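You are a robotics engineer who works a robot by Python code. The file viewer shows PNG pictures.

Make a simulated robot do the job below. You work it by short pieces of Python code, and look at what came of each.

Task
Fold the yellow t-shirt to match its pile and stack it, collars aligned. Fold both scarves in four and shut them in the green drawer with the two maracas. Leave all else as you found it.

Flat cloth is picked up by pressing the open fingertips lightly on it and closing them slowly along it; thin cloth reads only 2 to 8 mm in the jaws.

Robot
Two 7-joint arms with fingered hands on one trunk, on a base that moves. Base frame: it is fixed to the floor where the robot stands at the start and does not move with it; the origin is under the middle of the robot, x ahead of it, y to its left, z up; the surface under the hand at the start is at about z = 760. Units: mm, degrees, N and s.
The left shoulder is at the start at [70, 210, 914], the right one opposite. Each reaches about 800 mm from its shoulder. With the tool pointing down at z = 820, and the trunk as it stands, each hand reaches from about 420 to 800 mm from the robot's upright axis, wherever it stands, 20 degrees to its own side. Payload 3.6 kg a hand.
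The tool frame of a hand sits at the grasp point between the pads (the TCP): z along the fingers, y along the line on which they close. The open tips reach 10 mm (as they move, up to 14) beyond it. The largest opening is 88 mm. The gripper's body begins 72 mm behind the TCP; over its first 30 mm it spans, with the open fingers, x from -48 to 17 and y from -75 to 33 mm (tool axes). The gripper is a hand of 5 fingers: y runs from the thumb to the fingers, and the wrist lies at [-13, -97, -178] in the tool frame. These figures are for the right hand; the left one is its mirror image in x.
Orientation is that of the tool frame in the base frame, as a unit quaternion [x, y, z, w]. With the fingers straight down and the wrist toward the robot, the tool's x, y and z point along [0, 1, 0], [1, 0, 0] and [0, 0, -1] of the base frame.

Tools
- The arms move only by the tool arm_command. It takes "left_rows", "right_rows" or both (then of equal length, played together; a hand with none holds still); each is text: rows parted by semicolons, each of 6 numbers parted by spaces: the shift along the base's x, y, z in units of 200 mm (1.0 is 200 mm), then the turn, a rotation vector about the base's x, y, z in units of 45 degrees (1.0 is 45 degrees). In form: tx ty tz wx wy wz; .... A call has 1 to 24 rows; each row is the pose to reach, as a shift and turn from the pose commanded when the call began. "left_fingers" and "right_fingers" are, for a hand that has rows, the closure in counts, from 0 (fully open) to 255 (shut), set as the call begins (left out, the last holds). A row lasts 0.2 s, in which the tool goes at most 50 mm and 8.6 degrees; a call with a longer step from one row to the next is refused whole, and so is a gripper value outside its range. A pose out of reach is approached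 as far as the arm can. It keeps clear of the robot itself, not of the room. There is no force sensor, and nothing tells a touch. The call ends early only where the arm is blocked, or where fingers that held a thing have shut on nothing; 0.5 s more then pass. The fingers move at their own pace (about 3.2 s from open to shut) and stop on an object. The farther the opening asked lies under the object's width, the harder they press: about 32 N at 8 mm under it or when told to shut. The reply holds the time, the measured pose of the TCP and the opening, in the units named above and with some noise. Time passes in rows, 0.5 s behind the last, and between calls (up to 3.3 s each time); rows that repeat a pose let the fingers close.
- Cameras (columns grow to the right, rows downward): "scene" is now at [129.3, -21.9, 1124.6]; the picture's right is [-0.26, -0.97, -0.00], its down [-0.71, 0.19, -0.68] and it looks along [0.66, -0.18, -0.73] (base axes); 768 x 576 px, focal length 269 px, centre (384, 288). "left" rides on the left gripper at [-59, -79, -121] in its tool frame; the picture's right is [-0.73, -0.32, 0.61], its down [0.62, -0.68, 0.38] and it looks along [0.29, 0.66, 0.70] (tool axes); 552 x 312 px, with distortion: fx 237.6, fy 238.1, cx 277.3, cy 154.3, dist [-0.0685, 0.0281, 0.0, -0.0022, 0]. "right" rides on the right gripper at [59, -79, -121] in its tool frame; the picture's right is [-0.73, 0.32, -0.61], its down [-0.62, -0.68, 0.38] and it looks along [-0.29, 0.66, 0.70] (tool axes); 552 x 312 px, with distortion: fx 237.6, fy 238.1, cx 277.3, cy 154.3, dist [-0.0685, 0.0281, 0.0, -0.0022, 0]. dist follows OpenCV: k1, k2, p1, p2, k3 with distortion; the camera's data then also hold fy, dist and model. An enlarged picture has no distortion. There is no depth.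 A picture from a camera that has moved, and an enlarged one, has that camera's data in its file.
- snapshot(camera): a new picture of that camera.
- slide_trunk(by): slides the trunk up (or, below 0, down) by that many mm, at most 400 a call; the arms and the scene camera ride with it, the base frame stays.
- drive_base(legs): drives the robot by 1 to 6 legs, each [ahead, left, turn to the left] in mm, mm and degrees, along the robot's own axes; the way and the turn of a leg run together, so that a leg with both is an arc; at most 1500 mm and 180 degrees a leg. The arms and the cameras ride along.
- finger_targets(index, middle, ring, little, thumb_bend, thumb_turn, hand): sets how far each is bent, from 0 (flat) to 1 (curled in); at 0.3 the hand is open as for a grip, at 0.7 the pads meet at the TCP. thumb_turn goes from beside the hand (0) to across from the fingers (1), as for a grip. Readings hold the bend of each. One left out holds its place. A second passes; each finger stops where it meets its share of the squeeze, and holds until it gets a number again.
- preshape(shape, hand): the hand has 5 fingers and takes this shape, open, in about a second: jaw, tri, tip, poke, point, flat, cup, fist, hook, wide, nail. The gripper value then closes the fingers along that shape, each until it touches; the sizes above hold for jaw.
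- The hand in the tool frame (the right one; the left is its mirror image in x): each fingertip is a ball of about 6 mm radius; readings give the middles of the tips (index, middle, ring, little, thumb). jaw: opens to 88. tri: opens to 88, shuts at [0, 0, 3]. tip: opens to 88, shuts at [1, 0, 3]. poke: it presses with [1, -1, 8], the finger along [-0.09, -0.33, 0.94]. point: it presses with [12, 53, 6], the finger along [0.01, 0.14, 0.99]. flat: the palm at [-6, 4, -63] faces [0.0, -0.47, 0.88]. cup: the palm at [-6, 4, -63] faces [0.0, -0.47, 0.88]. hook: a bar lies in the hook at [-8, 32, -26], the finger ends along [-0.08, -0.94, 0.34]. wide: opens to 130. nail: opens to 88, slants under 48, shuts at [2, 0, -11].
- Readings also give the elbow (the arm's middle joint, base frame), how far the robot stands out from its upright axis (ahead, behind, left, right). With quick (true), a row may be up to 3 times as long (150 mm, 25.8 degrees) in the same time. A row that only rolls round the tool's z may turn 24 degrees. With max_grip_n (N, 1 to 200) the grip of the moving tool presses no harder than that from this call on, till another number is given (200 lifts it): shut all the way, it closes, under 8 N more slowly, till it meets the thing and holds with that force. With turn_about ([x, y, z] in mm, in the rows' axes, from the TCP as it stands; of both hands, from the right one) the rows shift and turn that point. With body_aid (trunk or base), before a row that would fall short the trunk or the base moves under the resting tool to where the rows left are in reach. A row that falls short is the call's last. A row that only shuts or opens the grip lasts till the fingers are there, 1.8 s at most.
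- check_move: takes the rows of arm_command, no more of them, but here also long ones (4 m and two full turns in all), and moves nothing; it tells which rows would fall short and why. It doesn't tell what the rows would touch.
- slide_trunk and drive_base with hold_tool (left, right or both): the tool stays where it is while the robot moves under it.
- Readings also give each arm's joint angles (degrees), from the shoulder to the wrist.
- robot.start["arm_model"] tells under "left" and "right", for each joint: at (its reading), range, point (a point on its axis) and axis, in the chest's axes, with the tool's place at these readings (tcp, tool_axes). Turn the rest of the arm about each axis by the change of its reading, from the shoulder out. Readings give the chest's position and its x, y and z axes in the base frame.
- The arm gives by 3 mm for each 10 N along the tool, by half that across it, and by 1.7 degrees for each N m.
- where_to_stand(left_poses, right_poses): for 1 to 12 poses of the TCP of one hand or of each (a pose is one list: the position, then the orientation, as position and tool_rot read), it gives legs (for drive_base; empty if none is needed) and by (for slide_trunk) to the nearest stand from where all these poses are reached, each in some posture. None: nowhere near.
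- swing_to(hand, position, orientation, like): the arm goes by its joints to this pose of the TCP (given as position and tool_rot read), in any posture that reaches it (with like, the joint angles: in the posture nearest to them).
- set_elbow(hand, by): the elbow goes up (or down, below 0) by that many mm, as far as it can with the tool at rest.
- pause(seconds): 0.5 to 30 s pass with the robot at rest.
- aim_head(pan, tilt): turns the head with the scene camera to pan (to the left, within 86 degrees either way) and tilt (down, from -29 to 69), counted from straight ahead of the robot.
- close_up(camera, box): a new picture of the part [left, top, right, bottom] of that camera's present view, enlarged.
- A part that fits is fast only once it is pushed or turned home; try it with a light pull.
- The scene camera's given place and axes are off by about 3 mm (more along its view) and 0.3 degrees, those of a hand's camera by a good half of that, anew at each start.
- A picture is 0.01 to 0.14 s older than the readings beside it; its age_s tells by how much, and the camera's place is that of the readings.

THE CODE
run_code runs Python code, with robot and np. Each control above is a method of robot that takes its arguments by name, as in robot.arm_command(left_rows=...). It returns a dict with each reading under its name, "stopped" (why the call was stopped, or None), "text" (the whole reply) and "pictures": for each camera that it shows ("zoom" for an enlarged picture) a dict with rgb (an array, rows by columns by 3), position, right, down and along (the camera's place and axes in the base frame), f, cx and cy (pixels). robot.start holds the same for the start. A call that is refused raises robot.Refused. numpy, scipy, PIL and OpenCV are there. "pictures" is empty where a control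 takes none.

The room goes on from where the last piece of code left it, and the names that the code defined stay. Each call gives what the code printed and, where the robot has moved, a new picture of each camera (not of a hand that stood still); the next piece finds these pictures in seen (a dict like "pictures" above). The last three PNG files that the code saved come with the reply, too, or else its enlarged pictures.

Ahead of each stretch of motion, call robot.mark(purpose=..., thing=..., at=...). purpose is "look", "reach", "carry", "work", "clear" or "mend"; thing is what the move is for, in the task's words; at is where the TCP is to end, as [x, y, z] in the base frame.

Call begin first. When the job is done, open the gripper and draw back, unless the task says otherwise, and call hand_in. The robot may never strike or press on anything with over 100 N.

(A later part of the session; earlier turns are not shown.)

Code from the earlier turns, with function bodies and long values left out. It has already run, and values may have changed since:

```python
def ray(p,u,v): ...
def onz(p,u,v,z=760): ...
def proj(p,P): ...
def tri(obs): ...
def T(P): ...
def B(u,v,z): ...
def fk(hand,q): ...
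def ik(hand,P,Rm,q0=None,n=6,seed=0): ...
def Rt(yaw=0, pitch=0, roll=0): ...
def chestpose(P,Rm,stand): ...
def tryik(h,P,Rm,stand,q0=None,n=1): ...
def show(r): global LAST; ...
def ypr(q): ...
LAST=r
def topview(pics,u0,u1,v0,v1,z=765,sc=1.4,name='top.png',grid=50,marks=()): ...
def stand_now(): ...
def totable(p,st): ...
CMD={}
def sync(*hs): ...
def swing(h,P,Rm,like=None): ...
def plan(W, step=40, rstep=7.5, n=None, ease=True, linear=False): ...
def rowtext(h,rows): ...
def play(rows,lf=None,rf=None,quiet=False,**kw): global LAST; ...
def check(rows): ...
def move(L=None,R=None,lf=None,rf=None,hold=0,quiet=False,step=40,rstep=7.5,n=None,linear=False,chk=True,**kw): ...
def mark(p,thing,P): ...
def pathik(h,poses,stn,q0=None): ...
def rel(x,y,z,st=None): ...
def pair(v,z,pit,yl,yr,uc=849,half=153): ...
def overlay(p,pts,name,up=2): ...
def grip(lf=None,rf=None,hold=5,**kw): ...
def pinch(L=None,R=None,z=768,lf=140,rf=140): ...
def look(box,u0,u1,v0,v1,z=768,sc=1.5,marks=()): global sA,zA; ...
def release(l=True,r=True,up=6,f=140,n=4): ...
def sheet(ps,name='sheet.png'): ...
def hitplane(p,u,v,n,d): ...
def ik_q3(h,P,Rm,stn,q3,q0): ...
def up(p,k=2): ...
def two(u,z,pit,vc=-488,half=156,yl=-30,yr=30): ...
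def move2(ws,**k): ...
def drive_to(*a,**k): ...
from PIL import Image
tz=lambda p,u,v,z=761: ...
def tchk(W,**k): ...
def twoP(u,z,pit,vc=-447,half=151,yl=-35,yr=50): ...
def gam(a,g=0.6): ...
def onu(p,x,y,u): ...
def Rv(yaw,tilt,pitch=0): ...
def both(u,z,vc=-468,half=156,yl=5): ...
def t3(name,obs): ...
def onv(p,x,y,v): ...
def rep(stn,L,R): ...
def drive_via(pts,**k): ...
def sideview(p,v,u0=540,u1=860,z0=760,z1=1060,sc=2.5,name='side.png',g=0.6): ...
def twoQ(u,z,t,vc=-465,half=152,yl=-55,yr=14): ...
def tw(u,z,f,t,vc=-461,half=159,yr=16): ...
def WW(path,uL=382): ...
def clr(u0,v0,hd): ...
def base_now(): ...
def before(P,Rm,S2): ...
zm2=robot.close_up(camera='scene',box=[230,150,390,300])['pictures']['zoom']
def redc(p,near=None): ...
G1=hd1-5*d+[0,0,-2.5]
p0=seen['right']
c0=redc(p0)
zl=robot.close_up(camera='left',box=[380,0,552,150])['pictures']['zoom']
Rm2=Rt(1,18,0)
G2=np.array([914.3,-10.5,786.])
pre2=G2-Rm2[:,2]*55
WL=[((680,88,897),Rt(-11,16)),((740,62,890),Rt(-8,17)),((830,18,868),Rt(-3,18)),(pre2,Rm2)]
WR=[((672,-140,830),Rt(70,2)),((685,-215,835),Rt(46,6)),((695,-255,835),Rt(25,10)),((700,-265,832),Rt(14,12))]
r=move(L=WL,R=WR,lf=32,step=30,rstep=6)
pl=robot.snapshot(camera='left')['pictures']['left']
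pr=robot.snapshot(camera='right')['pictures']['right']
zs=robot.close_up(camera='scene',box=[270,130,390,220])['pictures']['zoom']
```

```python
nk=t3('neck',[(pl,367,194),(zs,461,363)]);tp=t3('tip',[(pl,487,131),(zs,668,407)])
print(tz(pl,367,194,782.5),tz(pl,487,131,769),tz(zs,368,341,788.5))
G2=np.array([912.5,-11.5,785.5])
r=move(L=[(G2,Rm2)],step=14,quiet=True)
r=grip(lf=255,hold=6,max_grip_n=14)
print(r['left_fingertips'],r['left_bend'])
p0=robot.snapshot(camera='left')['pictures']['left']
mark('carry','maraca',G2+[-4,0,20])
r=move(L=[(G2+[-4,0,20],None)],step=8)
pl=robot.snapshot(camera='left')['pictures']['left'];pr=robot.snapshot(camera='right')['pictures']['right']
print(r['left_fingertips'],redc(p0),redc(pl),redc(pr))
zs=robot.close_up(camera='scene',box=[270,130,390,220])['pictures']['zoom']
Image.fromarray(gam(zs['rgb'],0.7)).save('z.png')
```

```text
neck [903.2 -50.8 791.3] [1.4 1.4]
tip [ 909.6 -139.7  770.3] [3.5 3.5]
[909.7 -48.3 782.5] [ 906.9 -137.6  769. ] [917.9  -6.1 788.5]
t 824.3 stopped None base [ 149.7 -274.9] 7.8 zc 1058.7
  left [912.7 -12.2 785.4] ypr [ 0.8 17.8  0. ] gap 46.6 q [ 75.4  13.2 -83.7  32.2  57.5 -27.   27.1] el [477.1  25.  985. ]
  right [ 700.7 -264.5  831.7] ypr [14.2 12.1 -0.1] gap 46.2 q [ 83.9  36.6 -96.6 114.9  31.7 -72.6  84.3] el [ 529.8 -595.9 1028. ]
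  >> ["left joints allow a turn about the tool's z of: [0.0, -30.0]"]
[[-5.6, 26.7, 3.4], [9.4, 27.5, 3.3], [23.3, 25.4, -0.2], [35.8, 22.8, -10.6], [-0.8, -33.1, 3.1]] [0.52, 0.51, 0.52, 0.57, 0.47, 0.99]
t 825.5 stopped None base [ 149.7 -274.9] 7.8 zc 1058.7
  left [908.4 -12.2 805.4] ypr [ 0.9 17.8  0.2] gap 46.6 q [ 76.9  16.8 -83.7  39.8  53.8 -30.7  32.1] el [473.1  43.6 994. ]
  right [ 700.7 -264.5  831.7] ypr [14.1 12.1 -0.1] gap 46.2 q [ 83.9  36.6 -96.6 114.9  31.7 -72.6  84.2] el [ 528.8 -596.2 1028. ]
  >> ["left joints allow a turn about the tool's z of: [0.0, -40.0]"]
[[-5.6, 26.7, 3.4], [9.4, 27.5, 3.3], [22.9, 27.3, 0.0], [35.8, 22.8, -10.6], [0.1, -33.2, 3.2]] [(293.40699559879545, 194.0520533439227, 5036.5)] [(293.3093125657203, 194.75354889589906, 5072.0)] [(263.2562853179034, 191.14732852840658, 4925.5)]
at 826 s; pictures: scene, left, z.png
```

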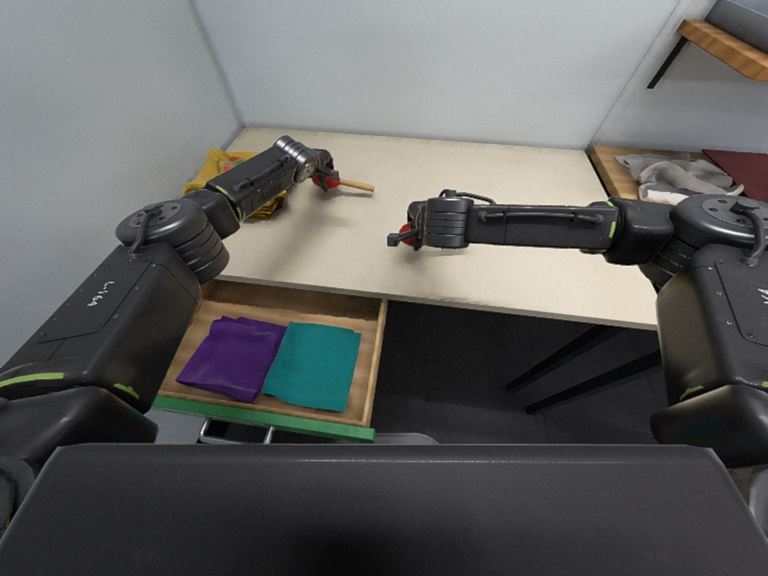

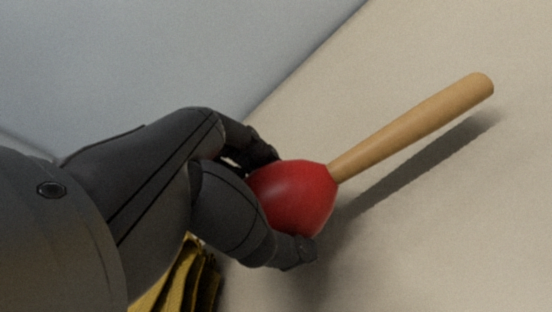

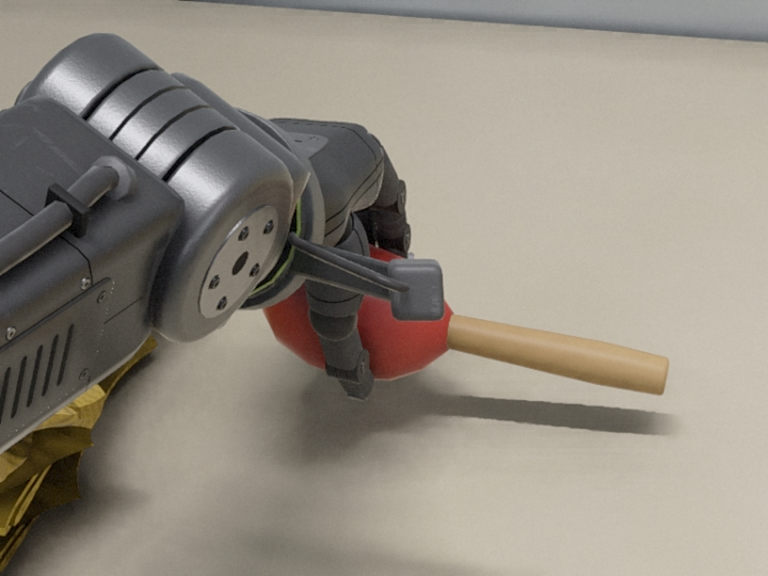

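```python
qL=np.array(LAST['left_joint angles']);qR=np.array(LAST['right_joint angles'])
for stn in [(-100,-100,0,1058),(-90,-130,5,1058)]:
    print(stn)
    rep(stn,((470,180,830),Rt(0,22)),((470,-40,830),Rt(0,22)))
    rep(stn,((554,180,668),Rt(0,27)),((554,-40,668),Rt(0,27)))
    rep(stn,((285,130,690),Rt(0,45)),((400,-260,900),Rt(10,20)))
    rep(stn,((580,130,690),Rt(0,45)),((400,-260,900),Rt(10,20)))
```

```text
(-100, -100, 0, 1058)
   left (470, 180, 830) err 0.0 [ 58.  68. -72. 115.  21. -51.  69.] m 29 el [ 95. 384. 991.]
   right (470, -40, 830) err 0.0 [ 101.    4. -120.   96.   35.  -73.  115.] m 8 el [ 273. -305. 1101.]
   left (554, 180, 668) err 0.0 [ 36.  41. -55.  76.  -6. -28.  69.] m 53 el [127. 296. 870.]
   right (554, -40, 668) err 0.0 [ 47.  -4. -71.  52. -21. -51.  84.] m 19 el [ 199. -263.  860.]
   left (285, 130, 690) err 0.0 [-24.  51. -35. 123. -73. -49. 106.] m 21 el [-92. 341. 861.]
   right (400, -260, 900) err 0.0 [ 91.  62. -97. 134.  31. -65.  78.] m 10 el [ 137. -567. 1058.]
   left (580, 130, 690) err 0.0 [ 32.  31. -49.  71. -54. -27. 104.] m 54 el [128. 251. 835.]
   right (400, -260, 900) err 0.0 [ 91.  62. -97. 134.  31. -65.  78.] m 10 el [ 137. -567. 1058.]
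(-90, -130, 5, 1058)
   left (470, 180, 830) err 0.0 [ 58.  64. -70. 112.  25. -48.  62.] m 32 el [ 76. 361. 982.]
   right (470, -40, 830) err 0.0 [ 106.    2. -126.   98.   40.  -74.  123.] m 7 el [ 294. -292. 1126.]
   left (554, 180, 668) err 0.0 [ 39.  38. -56.  71.  -1. -23.  62.] m 58 el [118. 270. 869.]
   right (554, -40, 668) err 0.0 [ 44.  -1. -66.  56. -25. -56.  82.] m 22 el [ 213. -279.  847.]
   left (285, 130, 690) err 0.0 [-16.  57. -42. 122. -72. -49. 111.] m 22 el [-92. 331. 877.]
   right (400, -260, 900) err 0.0 [  97.   64. -103.  140.   29.  -70.   86.] m 4 el [ 180. -580. 1071.]
   left (580, 130, 690) err 0.0 [ 31.  26. -44.  67. -58. -19. 101.] m 49 el [114. 218. 826.]
   right (400, -260, 900) err 0.0 [  97.   64. -103.  140.   29.  -70.   86.] m 4 el [ 180. -580. 1071.]
at 826 s; pictures: none, as the robot has not moved
```

```python
for stn in [(-75,-200,10,1058),(-90,-200,14,1058),(-95,-190,10,1020)]:
    print(stn)
    rep(stn,((500,180,825),Rt(0,22)),((500,-40,825),Rt(0,22)))
    rep(stn,((554,180,668),Rt(0,27)),((554,-40,668),Rt(0,27)))
    rep(stn,((400,90,800),Rt(0,40)),((470,-150,820),Rt(5,25)))
    rep(stn,((285,50,708),Rt(0,45)),((440,-300,850),Rt(10,25)))
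    rep(stn,((580,50,708),Rt(0,45)),((440,-300,850),Rt(10,25)))
```

```text
(-75, -200, 10, 1058)
   left (500, 180, 825) err 0.0 [ 59.  59. -68.  98.  36. -37.  46.] m 44 el [ 70. 294. 976.]
   right (500, -40, 825) err 0.0 [ 102.   -3. -124.   86.   44.  -74.  119.] m 7 el [ 318. -301. 1105.]
   left (554, 180, 668) err 0.0 [ 42.  37. -56.  63.  18. -14.  42.] m 60 el [110. 214. 876.]
   right (554, -40, 668) err 0.0 [ 48.  -6. -72.  50. -23. -61.  90.] m 17 el [ 244. -295.  862.]
   left (400, 90, 800) err 0.0 [ 27.  63. -58. 125. -23. -46.  86.] m 19 el [ -4. 294. 923.]
   right (470, -150, 820) err 0.0 [ 105.   17. -130.  114.   27.  -79.  127.] m 2 el [ 330. -408. 1118.]
   left (285, 50, 708) err 0.0 [-19.  51. -37. 126. -68. -41. 100.] m 18 el [-127.  237.  855.]
   right (440, -300, 850) err 0.0 [ 67.  64. -86. 137.   9. -74.  86.] m 7 el [ 222. -626.  998.]
   left (580, 50, 708) err 0.0 [ 30.  19. -38.  70. -45. -17.  78.] m 42 el [105. 130. 812.]
   right (440, -300, 850) err 0.0 [ 67.  64. -86. 137.   9. -74.  86.] m 7 el [ 222. -626.  998.]
(-90, -200, 14, 1058)
   left (500, 180, 825) err 0.0 [ 61.  50. -67.  90.  39. -38.  39.] m 43 el [ 64. 279. 961.]
   right (500, -40, 825) err 0.0 [ 102.    2. -126.   88.   44.  -74.  120.] m 7 el [ 318. -300. 1108.]
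   left (554, 180, 668) err 0.0 [ 48.  28. -60.  51.  32. -10.  26.] m 49 el [111. 191. 881.]
   right (554, -40, 668) err 0.0 [ 45.  -3. -63.  52. -27. -60.  86.] m 20 el [ 236. -293.  853.]
   left (400, 90, 800) err 0.0 [ 28.  54. -53. 120. -17. -42.  74.] m 24 el [-26. 274. 888.]
   right (470, -150, 820) err 0.0 [ 103.   24. -128.  115.   25.  -80.  124.] m 1 el [ 329. -416. 1108.]
   left (285, 50, 708) err 0.0 [ -6.  50. -47. 122. -63. -40.  97.] m 22 el [-131.  237.  845.]
   right (440, -300, 850) err 0.0 [ 63.  69. -81. 137.  10. -72.  85.] m 7 el [ 214. -624. 1000.]
   left (580, 50, 708) err 0.0 [ 36.  13. -43.  60. -53. -14.  87.] m 36 el [104. 116. 826.]
   right (440, -300, 850) err 0.0 [ 63.  69. -81. 137.  10. -72.  85.] m 7 el [ 214. -624. 1000.]
(-95, -190, 10, 1020)
   left (500, 180, 825) err 0.0 [ 66.  57. -70.  96.  42. -41.  43.] m 40 el [ 71. 298. 952.]
   right (500, -40, 825) err 0.0 [ 106.   -0. -123.   86.   47.  -72.  115.] m 9 el [ 298. -307. 1091.]
   left (554, 180, 668) err 0.0 [ 49.  38. -62.  65.  21. -18.  44.] m 61 el [107. 230. 860.]
   right (554, -40, 668) err 0.0 [ 51.  -3. -71.  55. -17. -64.  85.] m 17 el [ 242. -301.  838.]
   left (400, 90, 800) err 0.0 [ 38.  62. -61. 127. -14. -50.  81.] m 17 el [  2. 305. 898.]
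   right (470, -150, 820) err 0.0 [ 108.   21. -126.  114.   30.  -76.  120.] m 5 el [ 304. -423. 1098.]
   left (285, 50, 708) err 0.0 [-15.  50. -35. 131. -55. -41.  86.] m 13 el [-135.  244.  809.]
   right (440, -300, 850) err 0.0 [ 82.  66. -93. 135.  19. -70.  85.] m 9 el [ 204. -621.  999.]
   left (580, 50, 708) err 0.0 [ 39.  23. -51.  72. -36. -24.  82.] m 46 el [114. 163. 807.]
   right (440, -300, 850) err 0.0 [ 82.  66. -93. 135.  19. -70.  85.] m 9 el [ 204. -621.  999.]
at 826 s; pictures: none, as the robot has not moved
```

```python
S2=(-85,-195,10)
Lw=before((505,178,828),Rt(0,22),S2);Rw=before((500,-42,828),Rt(18,20),S2)
print(Lw[0],Rw[0])
WL=[((860,0,830),Rt(0,19)),((790,25,835),Rt(-1,20)),Lw]
WR=[((712,-240,832),Rt(15,14)),((725,-200,830),Rt(16,17)),Rw]
print(tchk({'left':WL,'right':WR}))
```

```text
[753.6  75.2 828. ] [ 740.1 -144.4  828. ]
['every row is in reach']
at 826 s; pictures: scene
```

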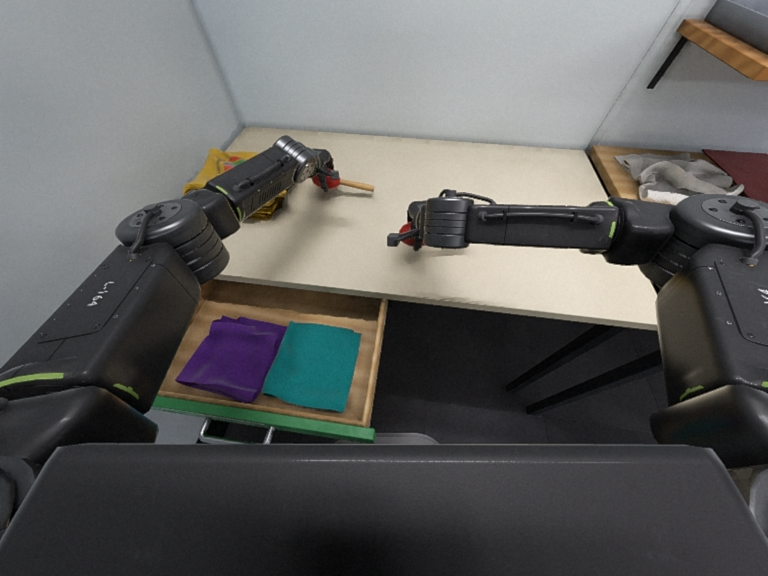

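```python
print(tz(zm2,228,272,761),tz(zm2,288,190,800),tz(zm2,225,212,805),tz(zm2,326,130,761),tz(zm2,0,246,761))
```

```text
[774.6 122.2 761. ] [818.7  82.3 800. ] [785.1 112.3 805. ] [939.3 106.5 761. ] [777.5 292.3 761. ]
at 826 s; pictures: none, as the robot has not moved
```

```python
Lw=before((455,175,832),Rt(0,22),S2);Rw=before((470,-45,830),Rt(18,20),S2)
print(Lw[0],Rw[0])
WL=[((850,-10,832),Rt(0,19)),((765,14,838),Rt(-1,20)),Lw]
WR=[((703,-255,832),Rt(15,14)),((707,-210,830),Rt(16,17)),Rw]
mark('carry','maracas',[554,180,668])
r=move(L=WL,R=WR,step=30,quiet=True)
r=drive_via([S2])
print(CMD['left'][0],CMD['right'][0],r['left_fingertips'],r['right_fingertips'])
look(None,320,700,-260,320,z=641,sc=1.7)
```

```text
[703.5  74.1 832. ] [ 710.1 -146.3  830. ]
t 831.0 stopped None base [ -89.9 -197.7] 10.3 zc 1058.0
  left [451.2 176.2 831.8] ypr [ 0.1 21.8  0. ] gap 45.9 q [ 69.5  66.5 -82.5 108.5  30.4 -37.7  59.4] el [  32.7  314.6 1010. ]
  right [468.7 -42.8 829.4] ypr [18.1 19.9  0.2] gap 44.9 q [ 80.9  16.2 -96.4  99.8  22.  -75.1  89.2] el [ 322.4 -393.3 1007. ]
[451.2 176.2 831.8] [468.7 -42.8 829.4] [[-5.6, 26.7, 3.4], [8.4, 27.4, 3.9], [22.9, 26.2, 1.3], [35.8, 22.8, -10.6], [0.1, -33.2, 3.2]] [[5.4, 27.9, 4.3], [-9.2, 28.3, 2.5], [-23.3, 27.4, -0.4], [-35.0, 35.4, -10.0], [0.1, -30.7, 2.1]]
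at 831 s; pictures: scene, right, left, top.png, z.png
```

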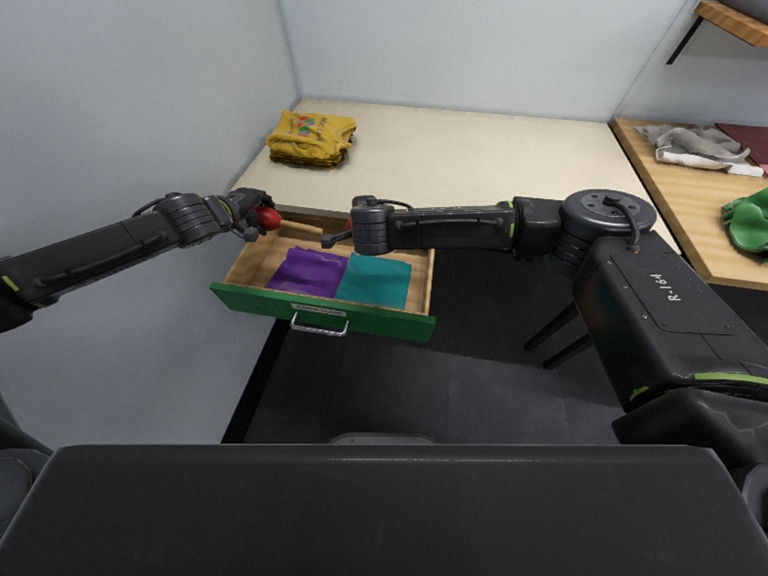

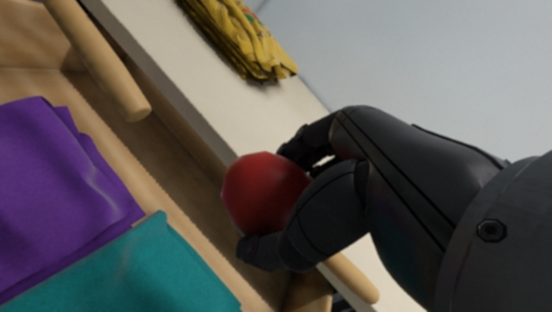

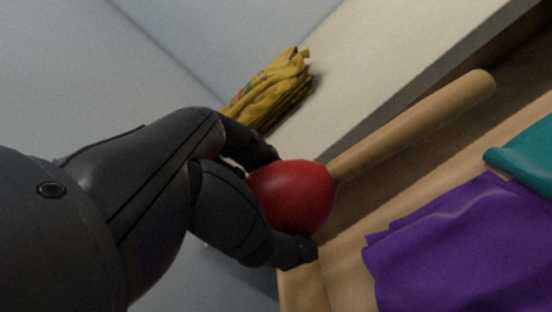

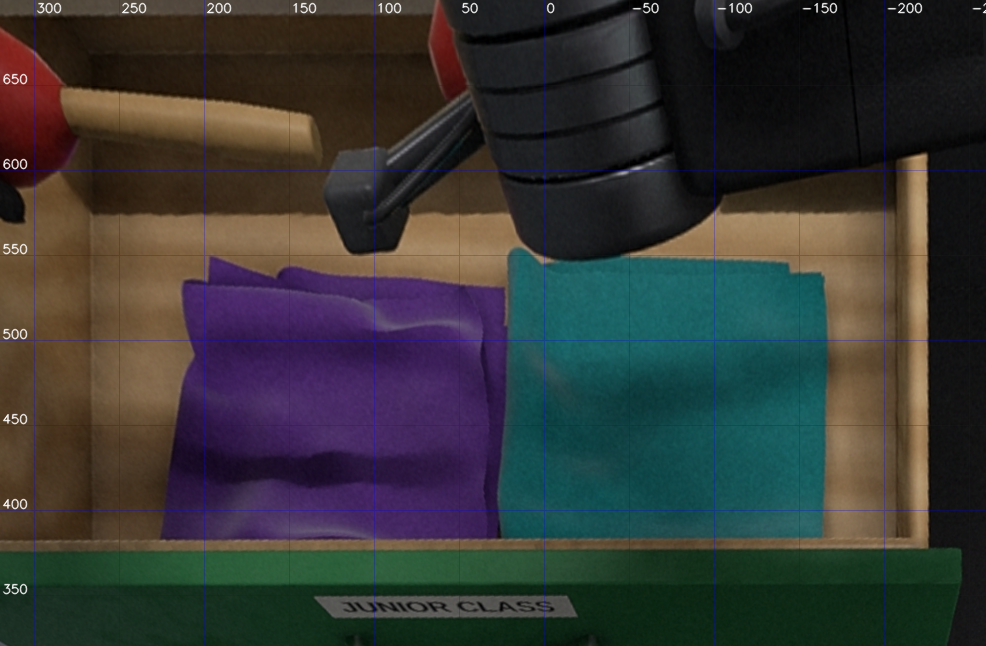

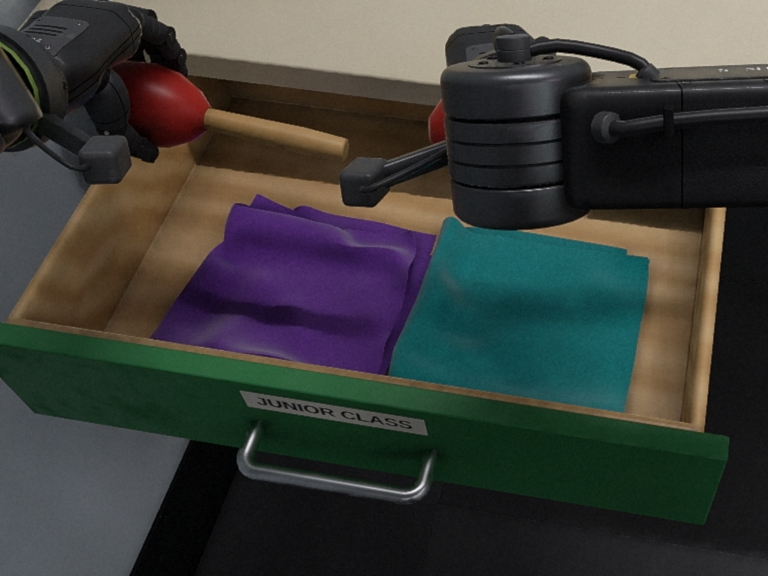

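```python
pl,pr=seen['left'],seen['right']
t3('purple corner',[(zA,257,194),(pl,364,236),(pr,66,105)])
t3('teal fold',[(zA,452,219),(pl,484,157),(pr,162,212)])
t3('floor corner',[(zA,649,257),(pr,241,306)])
print('table edge',tz(zA,320,72,760),tz(zA,420,84,760),'under',onu(zA,320,88,591))
WL=[((505,180,770),Rt(0,27)),((528,180,718),Rt(0,28)),((543,180,690),Rt(0,28)),((553,180,673),Rt(0,28))]
WR=[((495,-42,770),Rt(13,26)),((522,-40,718),Rt(10,28)),((538,-40,690),Rt(10,28)),((549,-40,673),Rt(10,28))]
print(tchk({'left':WL,'right':WR}))
```

```text
purple corner [528.6 185.7 660.8] [3.7 1.9 2. ]
teal fold [554.3  17.6 631.1] [4.8 3.2 1.6]
floor corner [ 575.3 -162.5  595. ] [2.6 2.6]
table edge [587.3 123.2 760. ] [588.  39. 760.] under [591.  129.  739.3]
['every row is in reach']
at 831 s; pictures: scene
```

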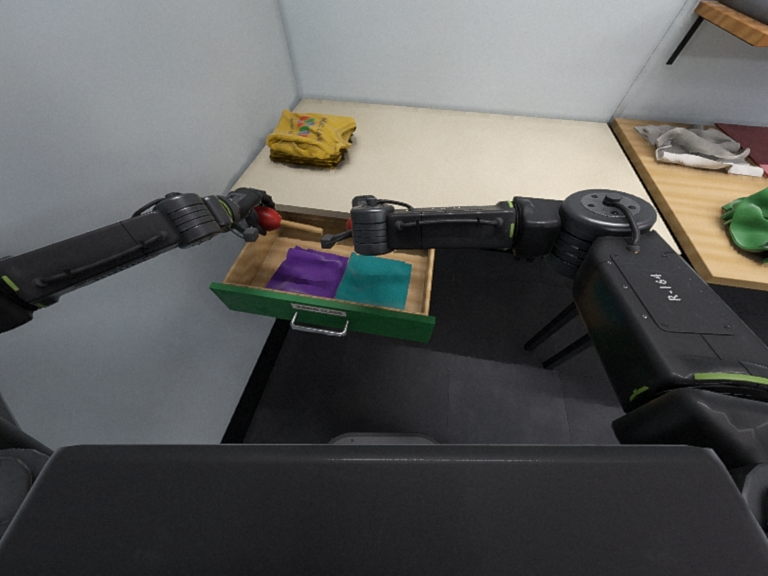

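```python
WL=[((503,180,770),Rt(0,27)),((525,180,718),Rt(0,29)),((541,180,690),Rt(0,29)),((553,180,671),Rt(0,29))]
WR=[((493,-42,770),Rt(13,26)),((519,-40,718),Rt(10,29)),((536,-40,690),Rt(10,29)),((549,-40,671),Rt(10,29))]
r=move(L=WL,R=WR,step=18)
print(r['left_fingertips'],r['right_fingertips'])
zs=robot.close_up(camera='scene',box=[250,190,450,310])['pictures']['zoom']
Image.fromarray(gam(zs['rgb'],0.6)).save('z.png')
pl=robot.snapshot(camera='left')['pictures']['left'];pr=robot.snapshot(camera='right')['pictures']['right']
Image.fromarray(gam(pl['rgb'],0.6)).resize((1104,624)).save('zl.png');Image.fromarray(gam(pr['rgb'],0.6)).resize((1104,624)).save('zr.png')
```

```text
t 834.1 stopped None base [ -89.9 -197.7] 10.3 zc 1057.9
  left [552.9 179.9 670.8] ypr [-0.  28.9  0.1] gap 43.5 q [ 47.8  37.5 -67.7  61.9  -4.1 -12.2  71.7] el [110.5 222.8 892. ]
  right [548.2 -40.3 671.3] ypr [10.3 28.9 -0.3] gap 44.9 q [  64.     2.2 -105.1   59.5   -3.1  -58.2  106.7] el [ 285.3 -325.6  917. ]
  >> ["left joints allow a turn about the tool's z of: [60.0, -120.0]", "right joints allow a turn about the tool's z of: [40.0, -110.0]"]
[[-5.6, 26.7, 3.4], [9.2, 26.8, 3.2], [22.7, 26.5, 0.0], [36.6, 22.5, -10.2], [-0.4, -33.2, 1.8]] [[5.4, 27.9, 4.3], [-9.2, 28.3, 2.5], [-23.3, 27.4, -0.4], [-35.0, 35.4, -10.0], [0.1, -30.7, 2.1]]
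at 834 s; pictures: scene, right, left, z.png, zl.png, zr.png
```

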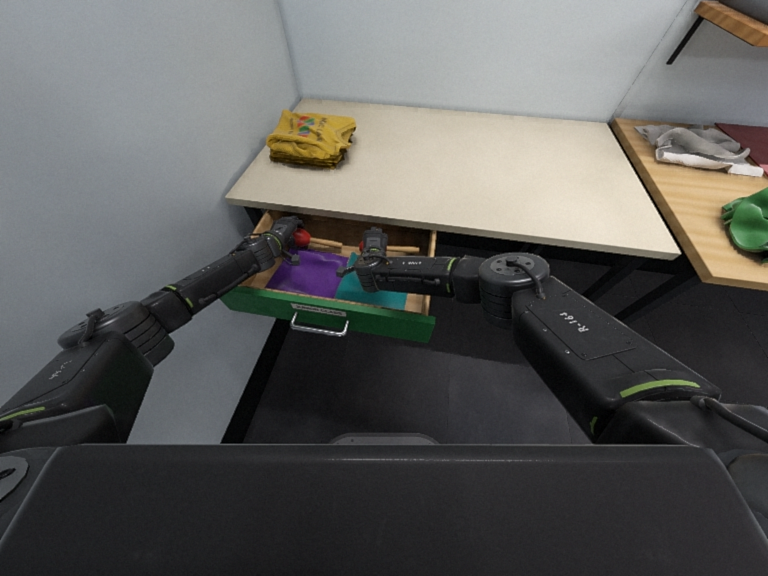

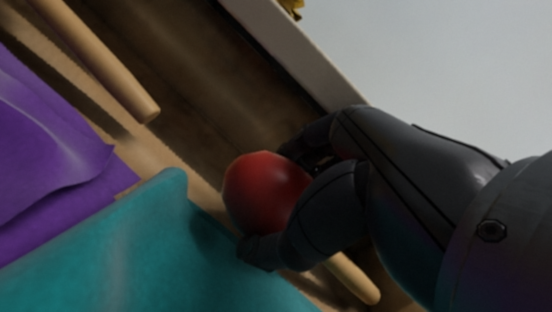

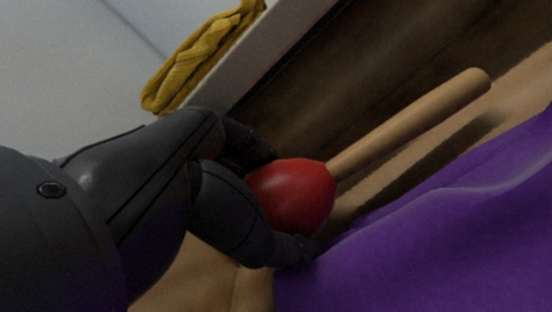

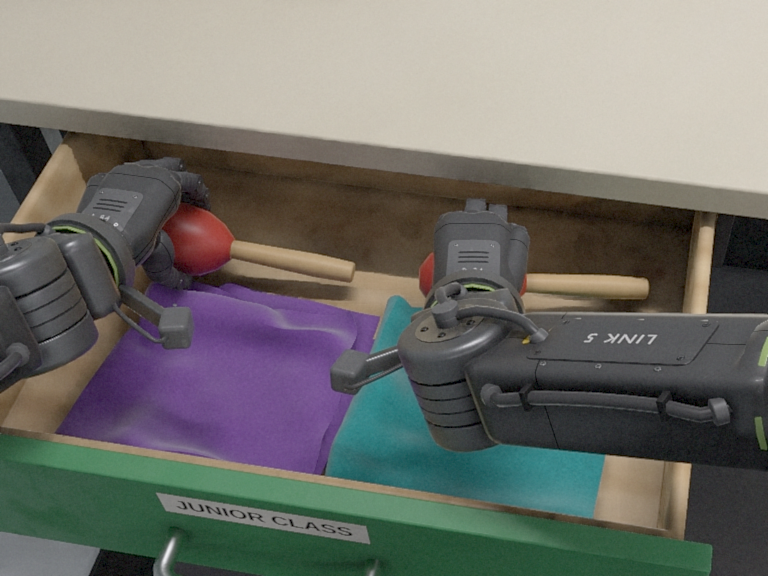

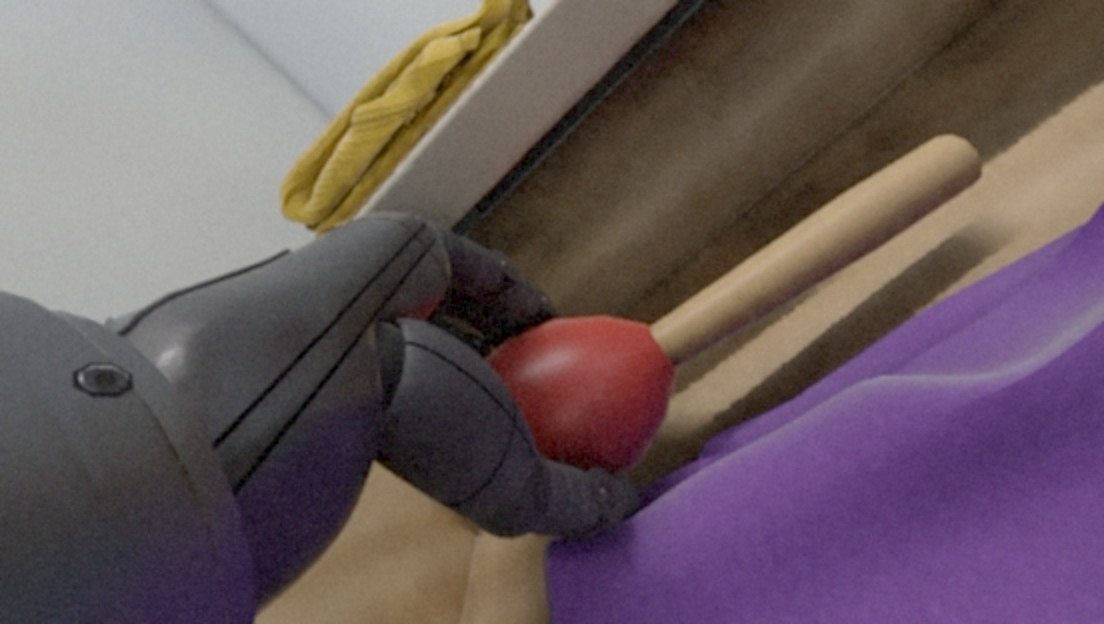

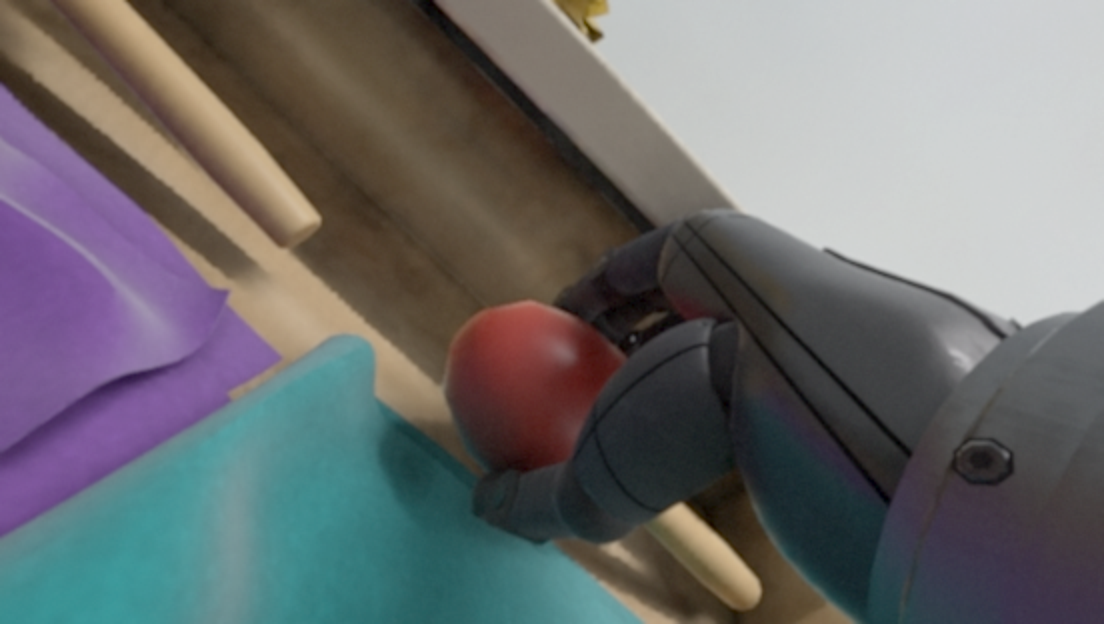

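```python
r=move(L=[((557,180,667),None)],R=[((557,-40,666.5),None)],n=2,quiet=True)
mark('clear','maracas',[500,180,770])
r=grip(lf=68,rf=68,hold=4,quiet=True)
print(r['left_finger_gap'],r['right_finger_gap'])
zL=Rt(0,29)[:,2];zR=Rt(10,29)[:,2]
WL=[(np.array([557,180,667])-zL*30,None),(np.array([557,180,667])-zL*70,None),((490,170,785),Rt(0,32))]
WR=[(np.array([557,-40,666.5])-zR*30,None),(np.array([557,-40,666.5])-zR*70,None),((492,-75,790),Rt(16,26))]
r=move(L=WL,R=WR,step=16)
zs=robot.close_up(camera='scene',box=[250,190,450,310])['pictures']['zoom']
Image.fromarray(gam(zs['rgb'],0.6)).save('z.png')
```

```text
65.6 64.8
t 839.4 stopped None base [ -89.9 -197.7] 10.3 zc 1057.7
  left [490.  169.7 785.1] ypr [-0.2 31.9  0.1] gap 65.6 q [ 52.2  58.2 -71.1  98.3   2.7 -29.1  74. ] el [ 48.9 293.1 952. ]
  right [492.1 -75.1 790.1] ypr [16.2 26.2 -0.2] gap 64.8 q [  76.8   20.2 -101.5   99.     8.8  -71.8   96.2] el [ 317.3 -416.4  984. ]
  >> ["left joints allow a turn about the tool's z of: [310.0, -60.0]", "right joints allow a turn about the tool's z of: [10.0, -360.0]"]
at 839 s; pictures: scene, right, left, z.png
```

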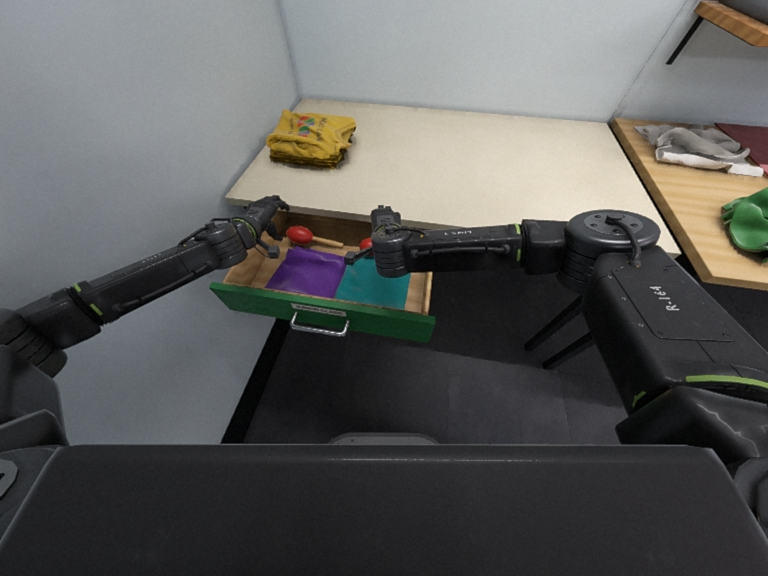

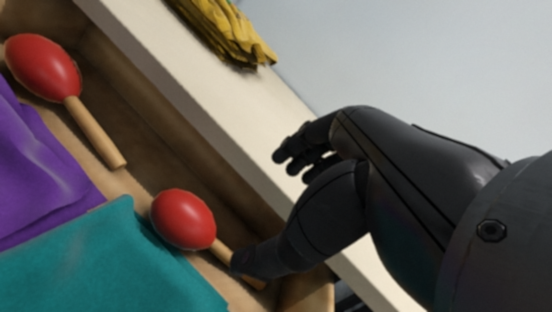

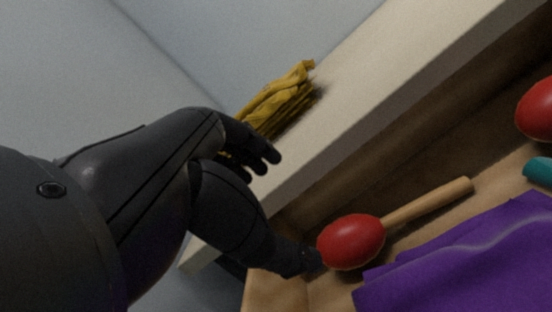

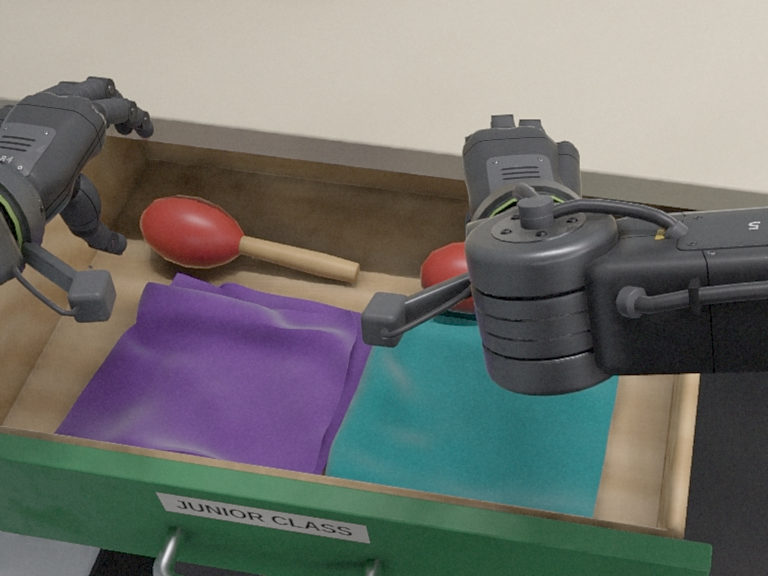

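```python
Rp=Rt(0,45)
WL=[((400,115,795),Rt(0,39)),((310,65,778),Rt(0,44)),((280,50,745),Rp),((284,45,708),Rp)]
WR=[((490,-160,820),Rt(22,22)),((485,-240,835),Rt(25,20)),((480,-280,840),Rt(25,20)),((478,-295,840),Rt(25,20))]
print(tchk({'left':WL+[((420,45,708),Rp),((585,45,708),Rp)],'right':WR+[WR[-1]]*2}))
```

```text
['every row is in reach']
at 839 s; pictures: scene
```

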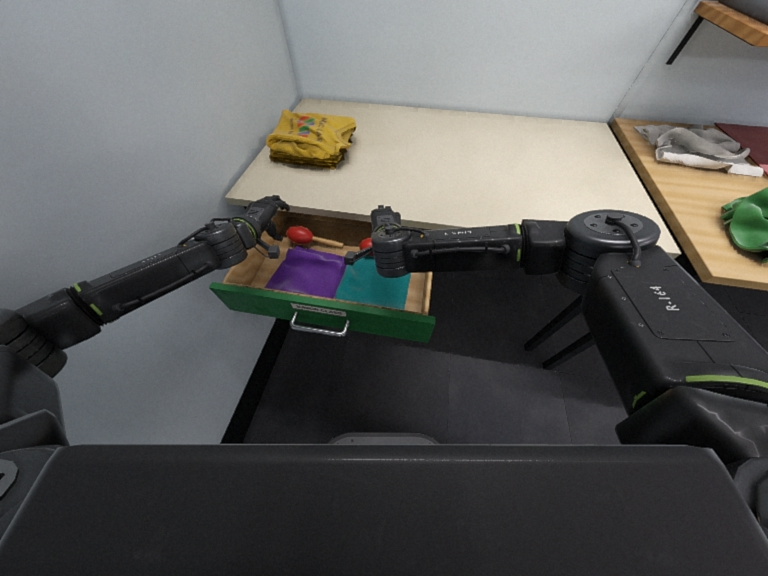

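```python
mark('reach','green drawer',[284,45,708])
r=move(L=WL,R=WR,lf=255,n=16,max_grip_n=30)
print(r['left_fingertips'])
look(None,320,700,-260,320,z=646,sc=1.7)
```

```text
t 844.1 stopped None base [ -89.9 -197.7] 10.3 zc 1057.4
  left [284.1  45.2 708.3] ypr [-0.1 44.9  0.3] gap 0.0 q [ 11.3  60.1 -71.7 125.3 -63.5 -58.8 107.2] el [-59.3 279.2 886. ]
  right [ 477.9 -294.9  840.9] ypr [25. 20. -0.] gap 64.8 q [  88.1   65.4 -104.3  123.3   24.3  -45.2   74.4] el [ 217.7 -625.8 1045. ]
  >> ["left joints allow a turn about the tool's z of: [100.0, -100.0]", "right joints allow a turn about the tool's z of: [40.0, -30.0]"]
[[-5.6, 1.8, 2.6], [8.7, 0.8, 2.9], [23.1, 3.2, 0.4], [35.3, 4.0, -10.5], [1.2, -5.8, 2.5]]
at 844 s; pictures: scene, right, left, top.png, z.png
```

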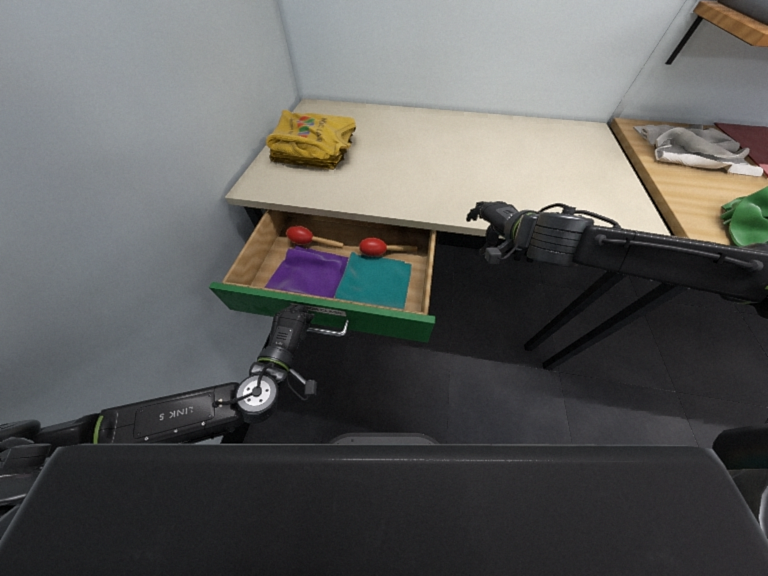

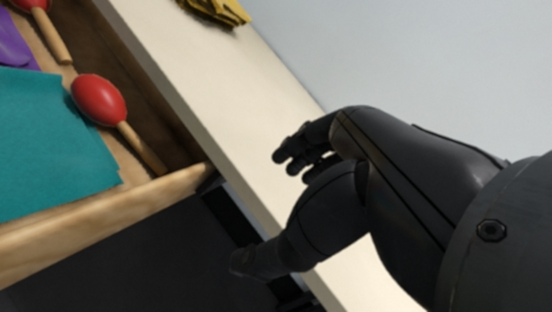

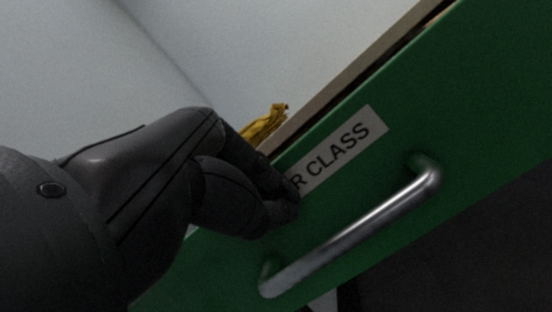

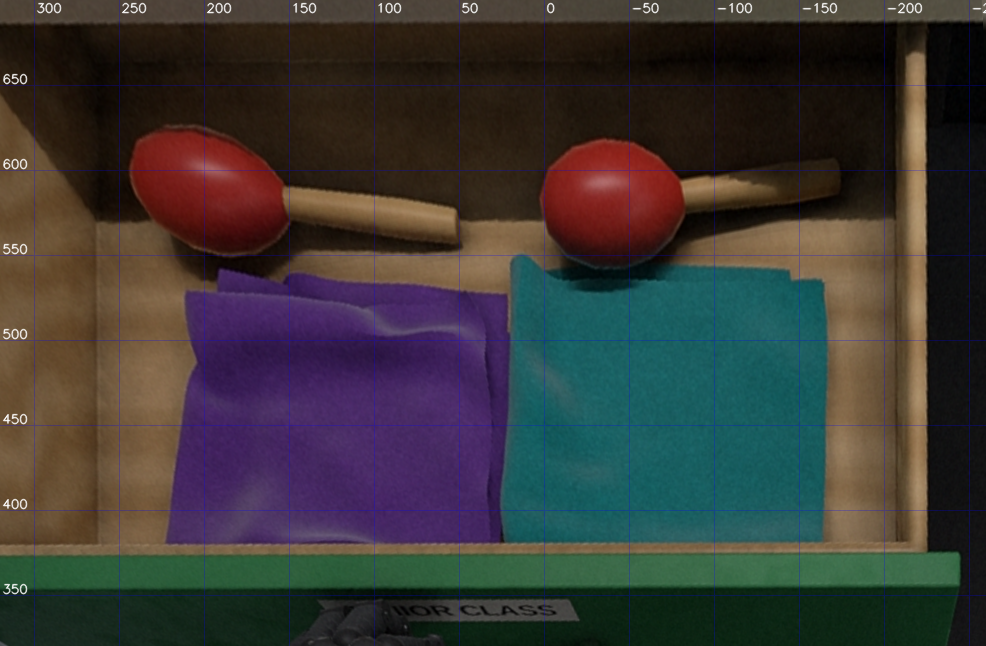

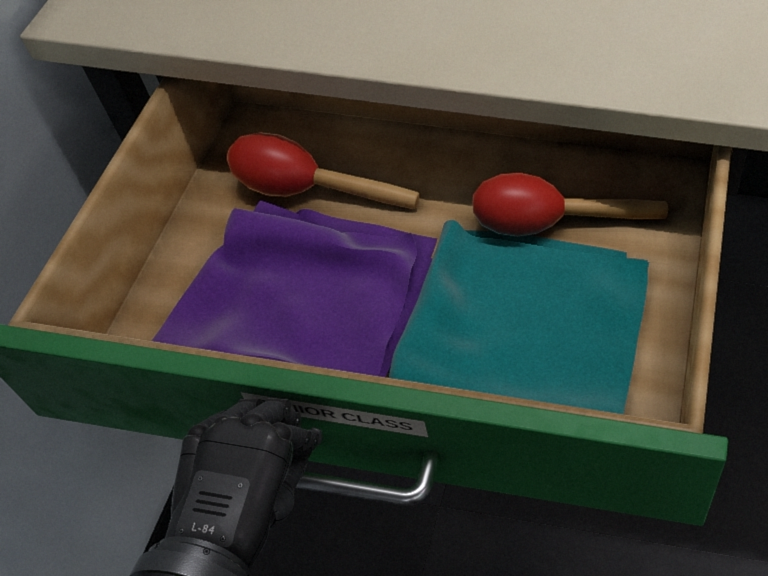

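```python
mark('work','green drawer',[580,45,708])
us=[291,297,302,308,316,326,338,351,364,376,386,393,397]
r=play({'left':[(np.array([u,45,708.]),Rp) for u in us]})
print(r['left_fingertips'])
look(None,320,700,-260,320,z=646,sc=1.7)
```

```text
t 847.4 stopped None base [ -89.9 -197.7] 10.3 zc 1058.1
  left [396.   44.9 708.6] ypr [-0.1 44.9  0.5] gap 0.0 q [ 24.   49.  -67.8 110.3 -50.8 -48.5 101.7] el [  3.1 251.6 860. ]
  right [ 477.8 -294.9  840.2] ypr [25. 20. -0.] gap 64.8 q [  87.9   65.4 -104.3  123.3   24.   -45.1   74.5] el [ 217.7 -625.8 1045. ]
  >> ["left joints allow a turn about the tool's z of: [260.0, -100.0]"]
[[-5.9, 0.9, 2.3], [9.3, -1.1, 1.7], [23.1, 3.2, 0.4], [35.3, 4.0, -10.5], [0.9, -7.0, 1.9]]
at 847 s; pictures: scene, left, top.png, z.png
```

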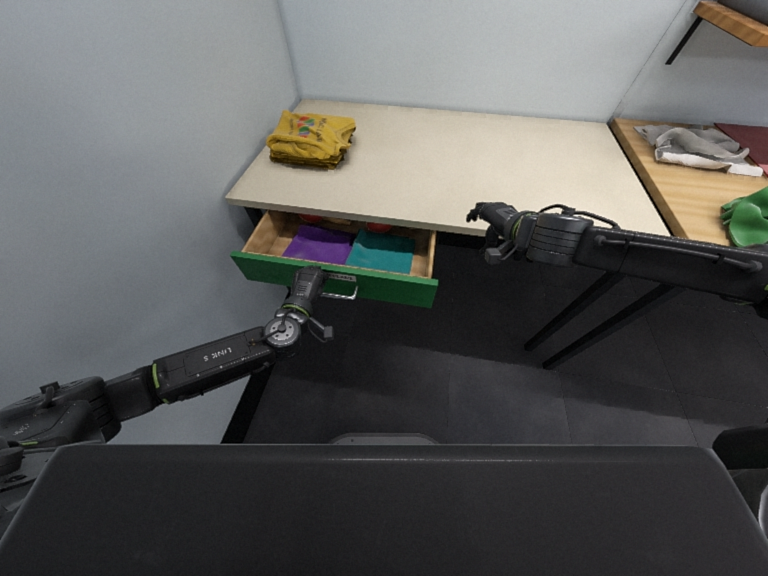

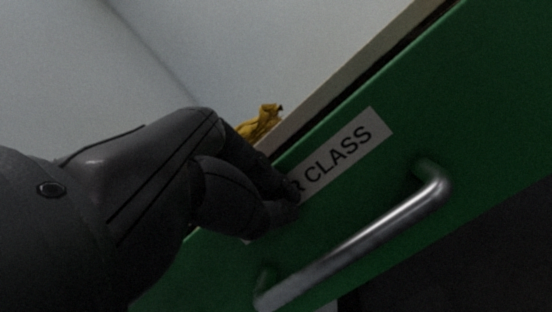

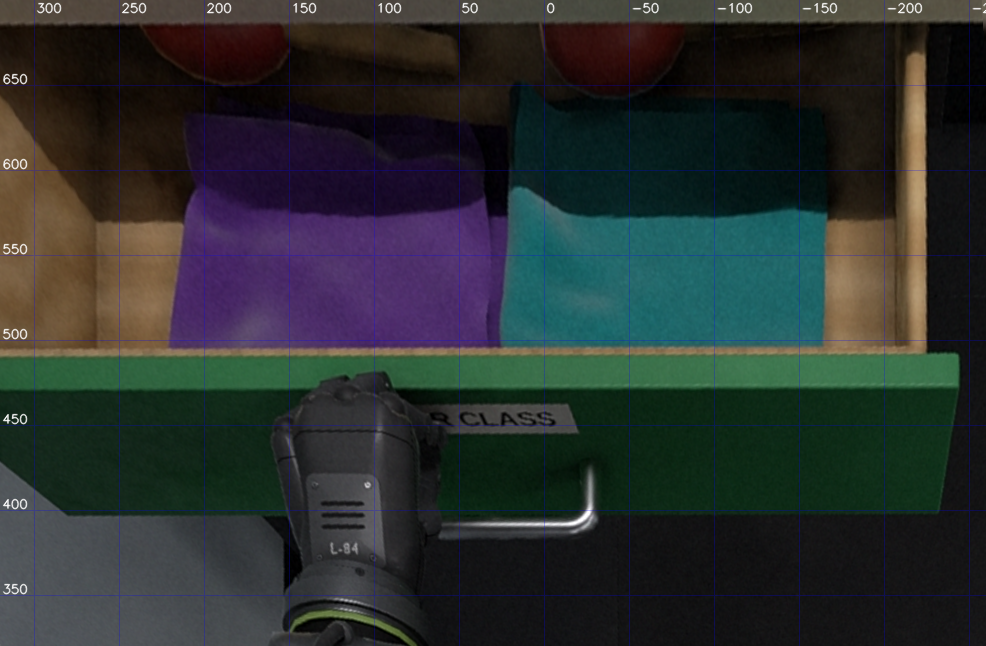

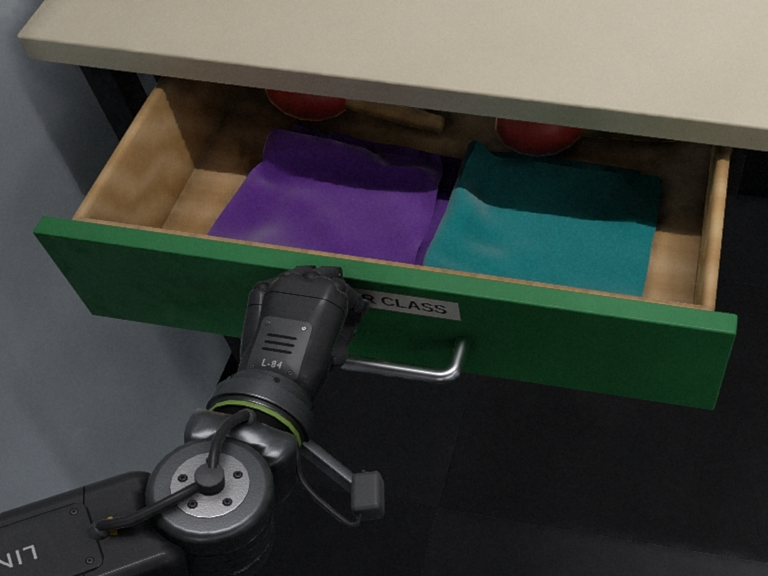

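```python
us=[402,411,424,439,455,471,487,503,518,532,544,554,561,566,570,573,575,577]
r=play({'left':[(np.array([u,45,708.]),Rp) for u in us]})
print(r['left_fingertips'])
zs=robot.close_up(camera='scene',box=[225,180,465,280])['pictures']['zoom']
Image.fromarray(gam(zs['rgb'],0.7)).save('z.png')
zr=robot.close_up(camera='right',box=[60,40,330,300])['pictures']['zoom']
Image.fromarray(gam(zr['rgb'],0.6)).resize((1104,630)).save('zr.png')
```

```text
t 851.3 stopped None base [ -89.9 -197.7] 10.3 zc 1058.1
  left [576.1  44.6 708.1] ypr [-0.1 44.9  0.5] gap 0.0 q [ 43.6  26.2 -66.7  69.  -48.2 -29.3 105.4] el [125.8 169.9 858. ]
  right [ 477.8 -295.4  840.2] ypr [25. 20. -0.] gap 64.8 q [  87.9   65.5 -104.3  123.4   23.9  -45.2   74.6] el [ 217.7 -625.8 1045. ]
  >> ["left joints allow a turn about the tool's z of: [30.0, -180.0]"]
[[-5.9, 0.9, 2.3], [8.9, 0.5, 1.7], [23.1, 3.2, 0.4], [35.3, 4.0, -10.5], [0.9, -5.9, 3.1]]
at 851 s; pictures: scene, left, z.png, zr.png
```

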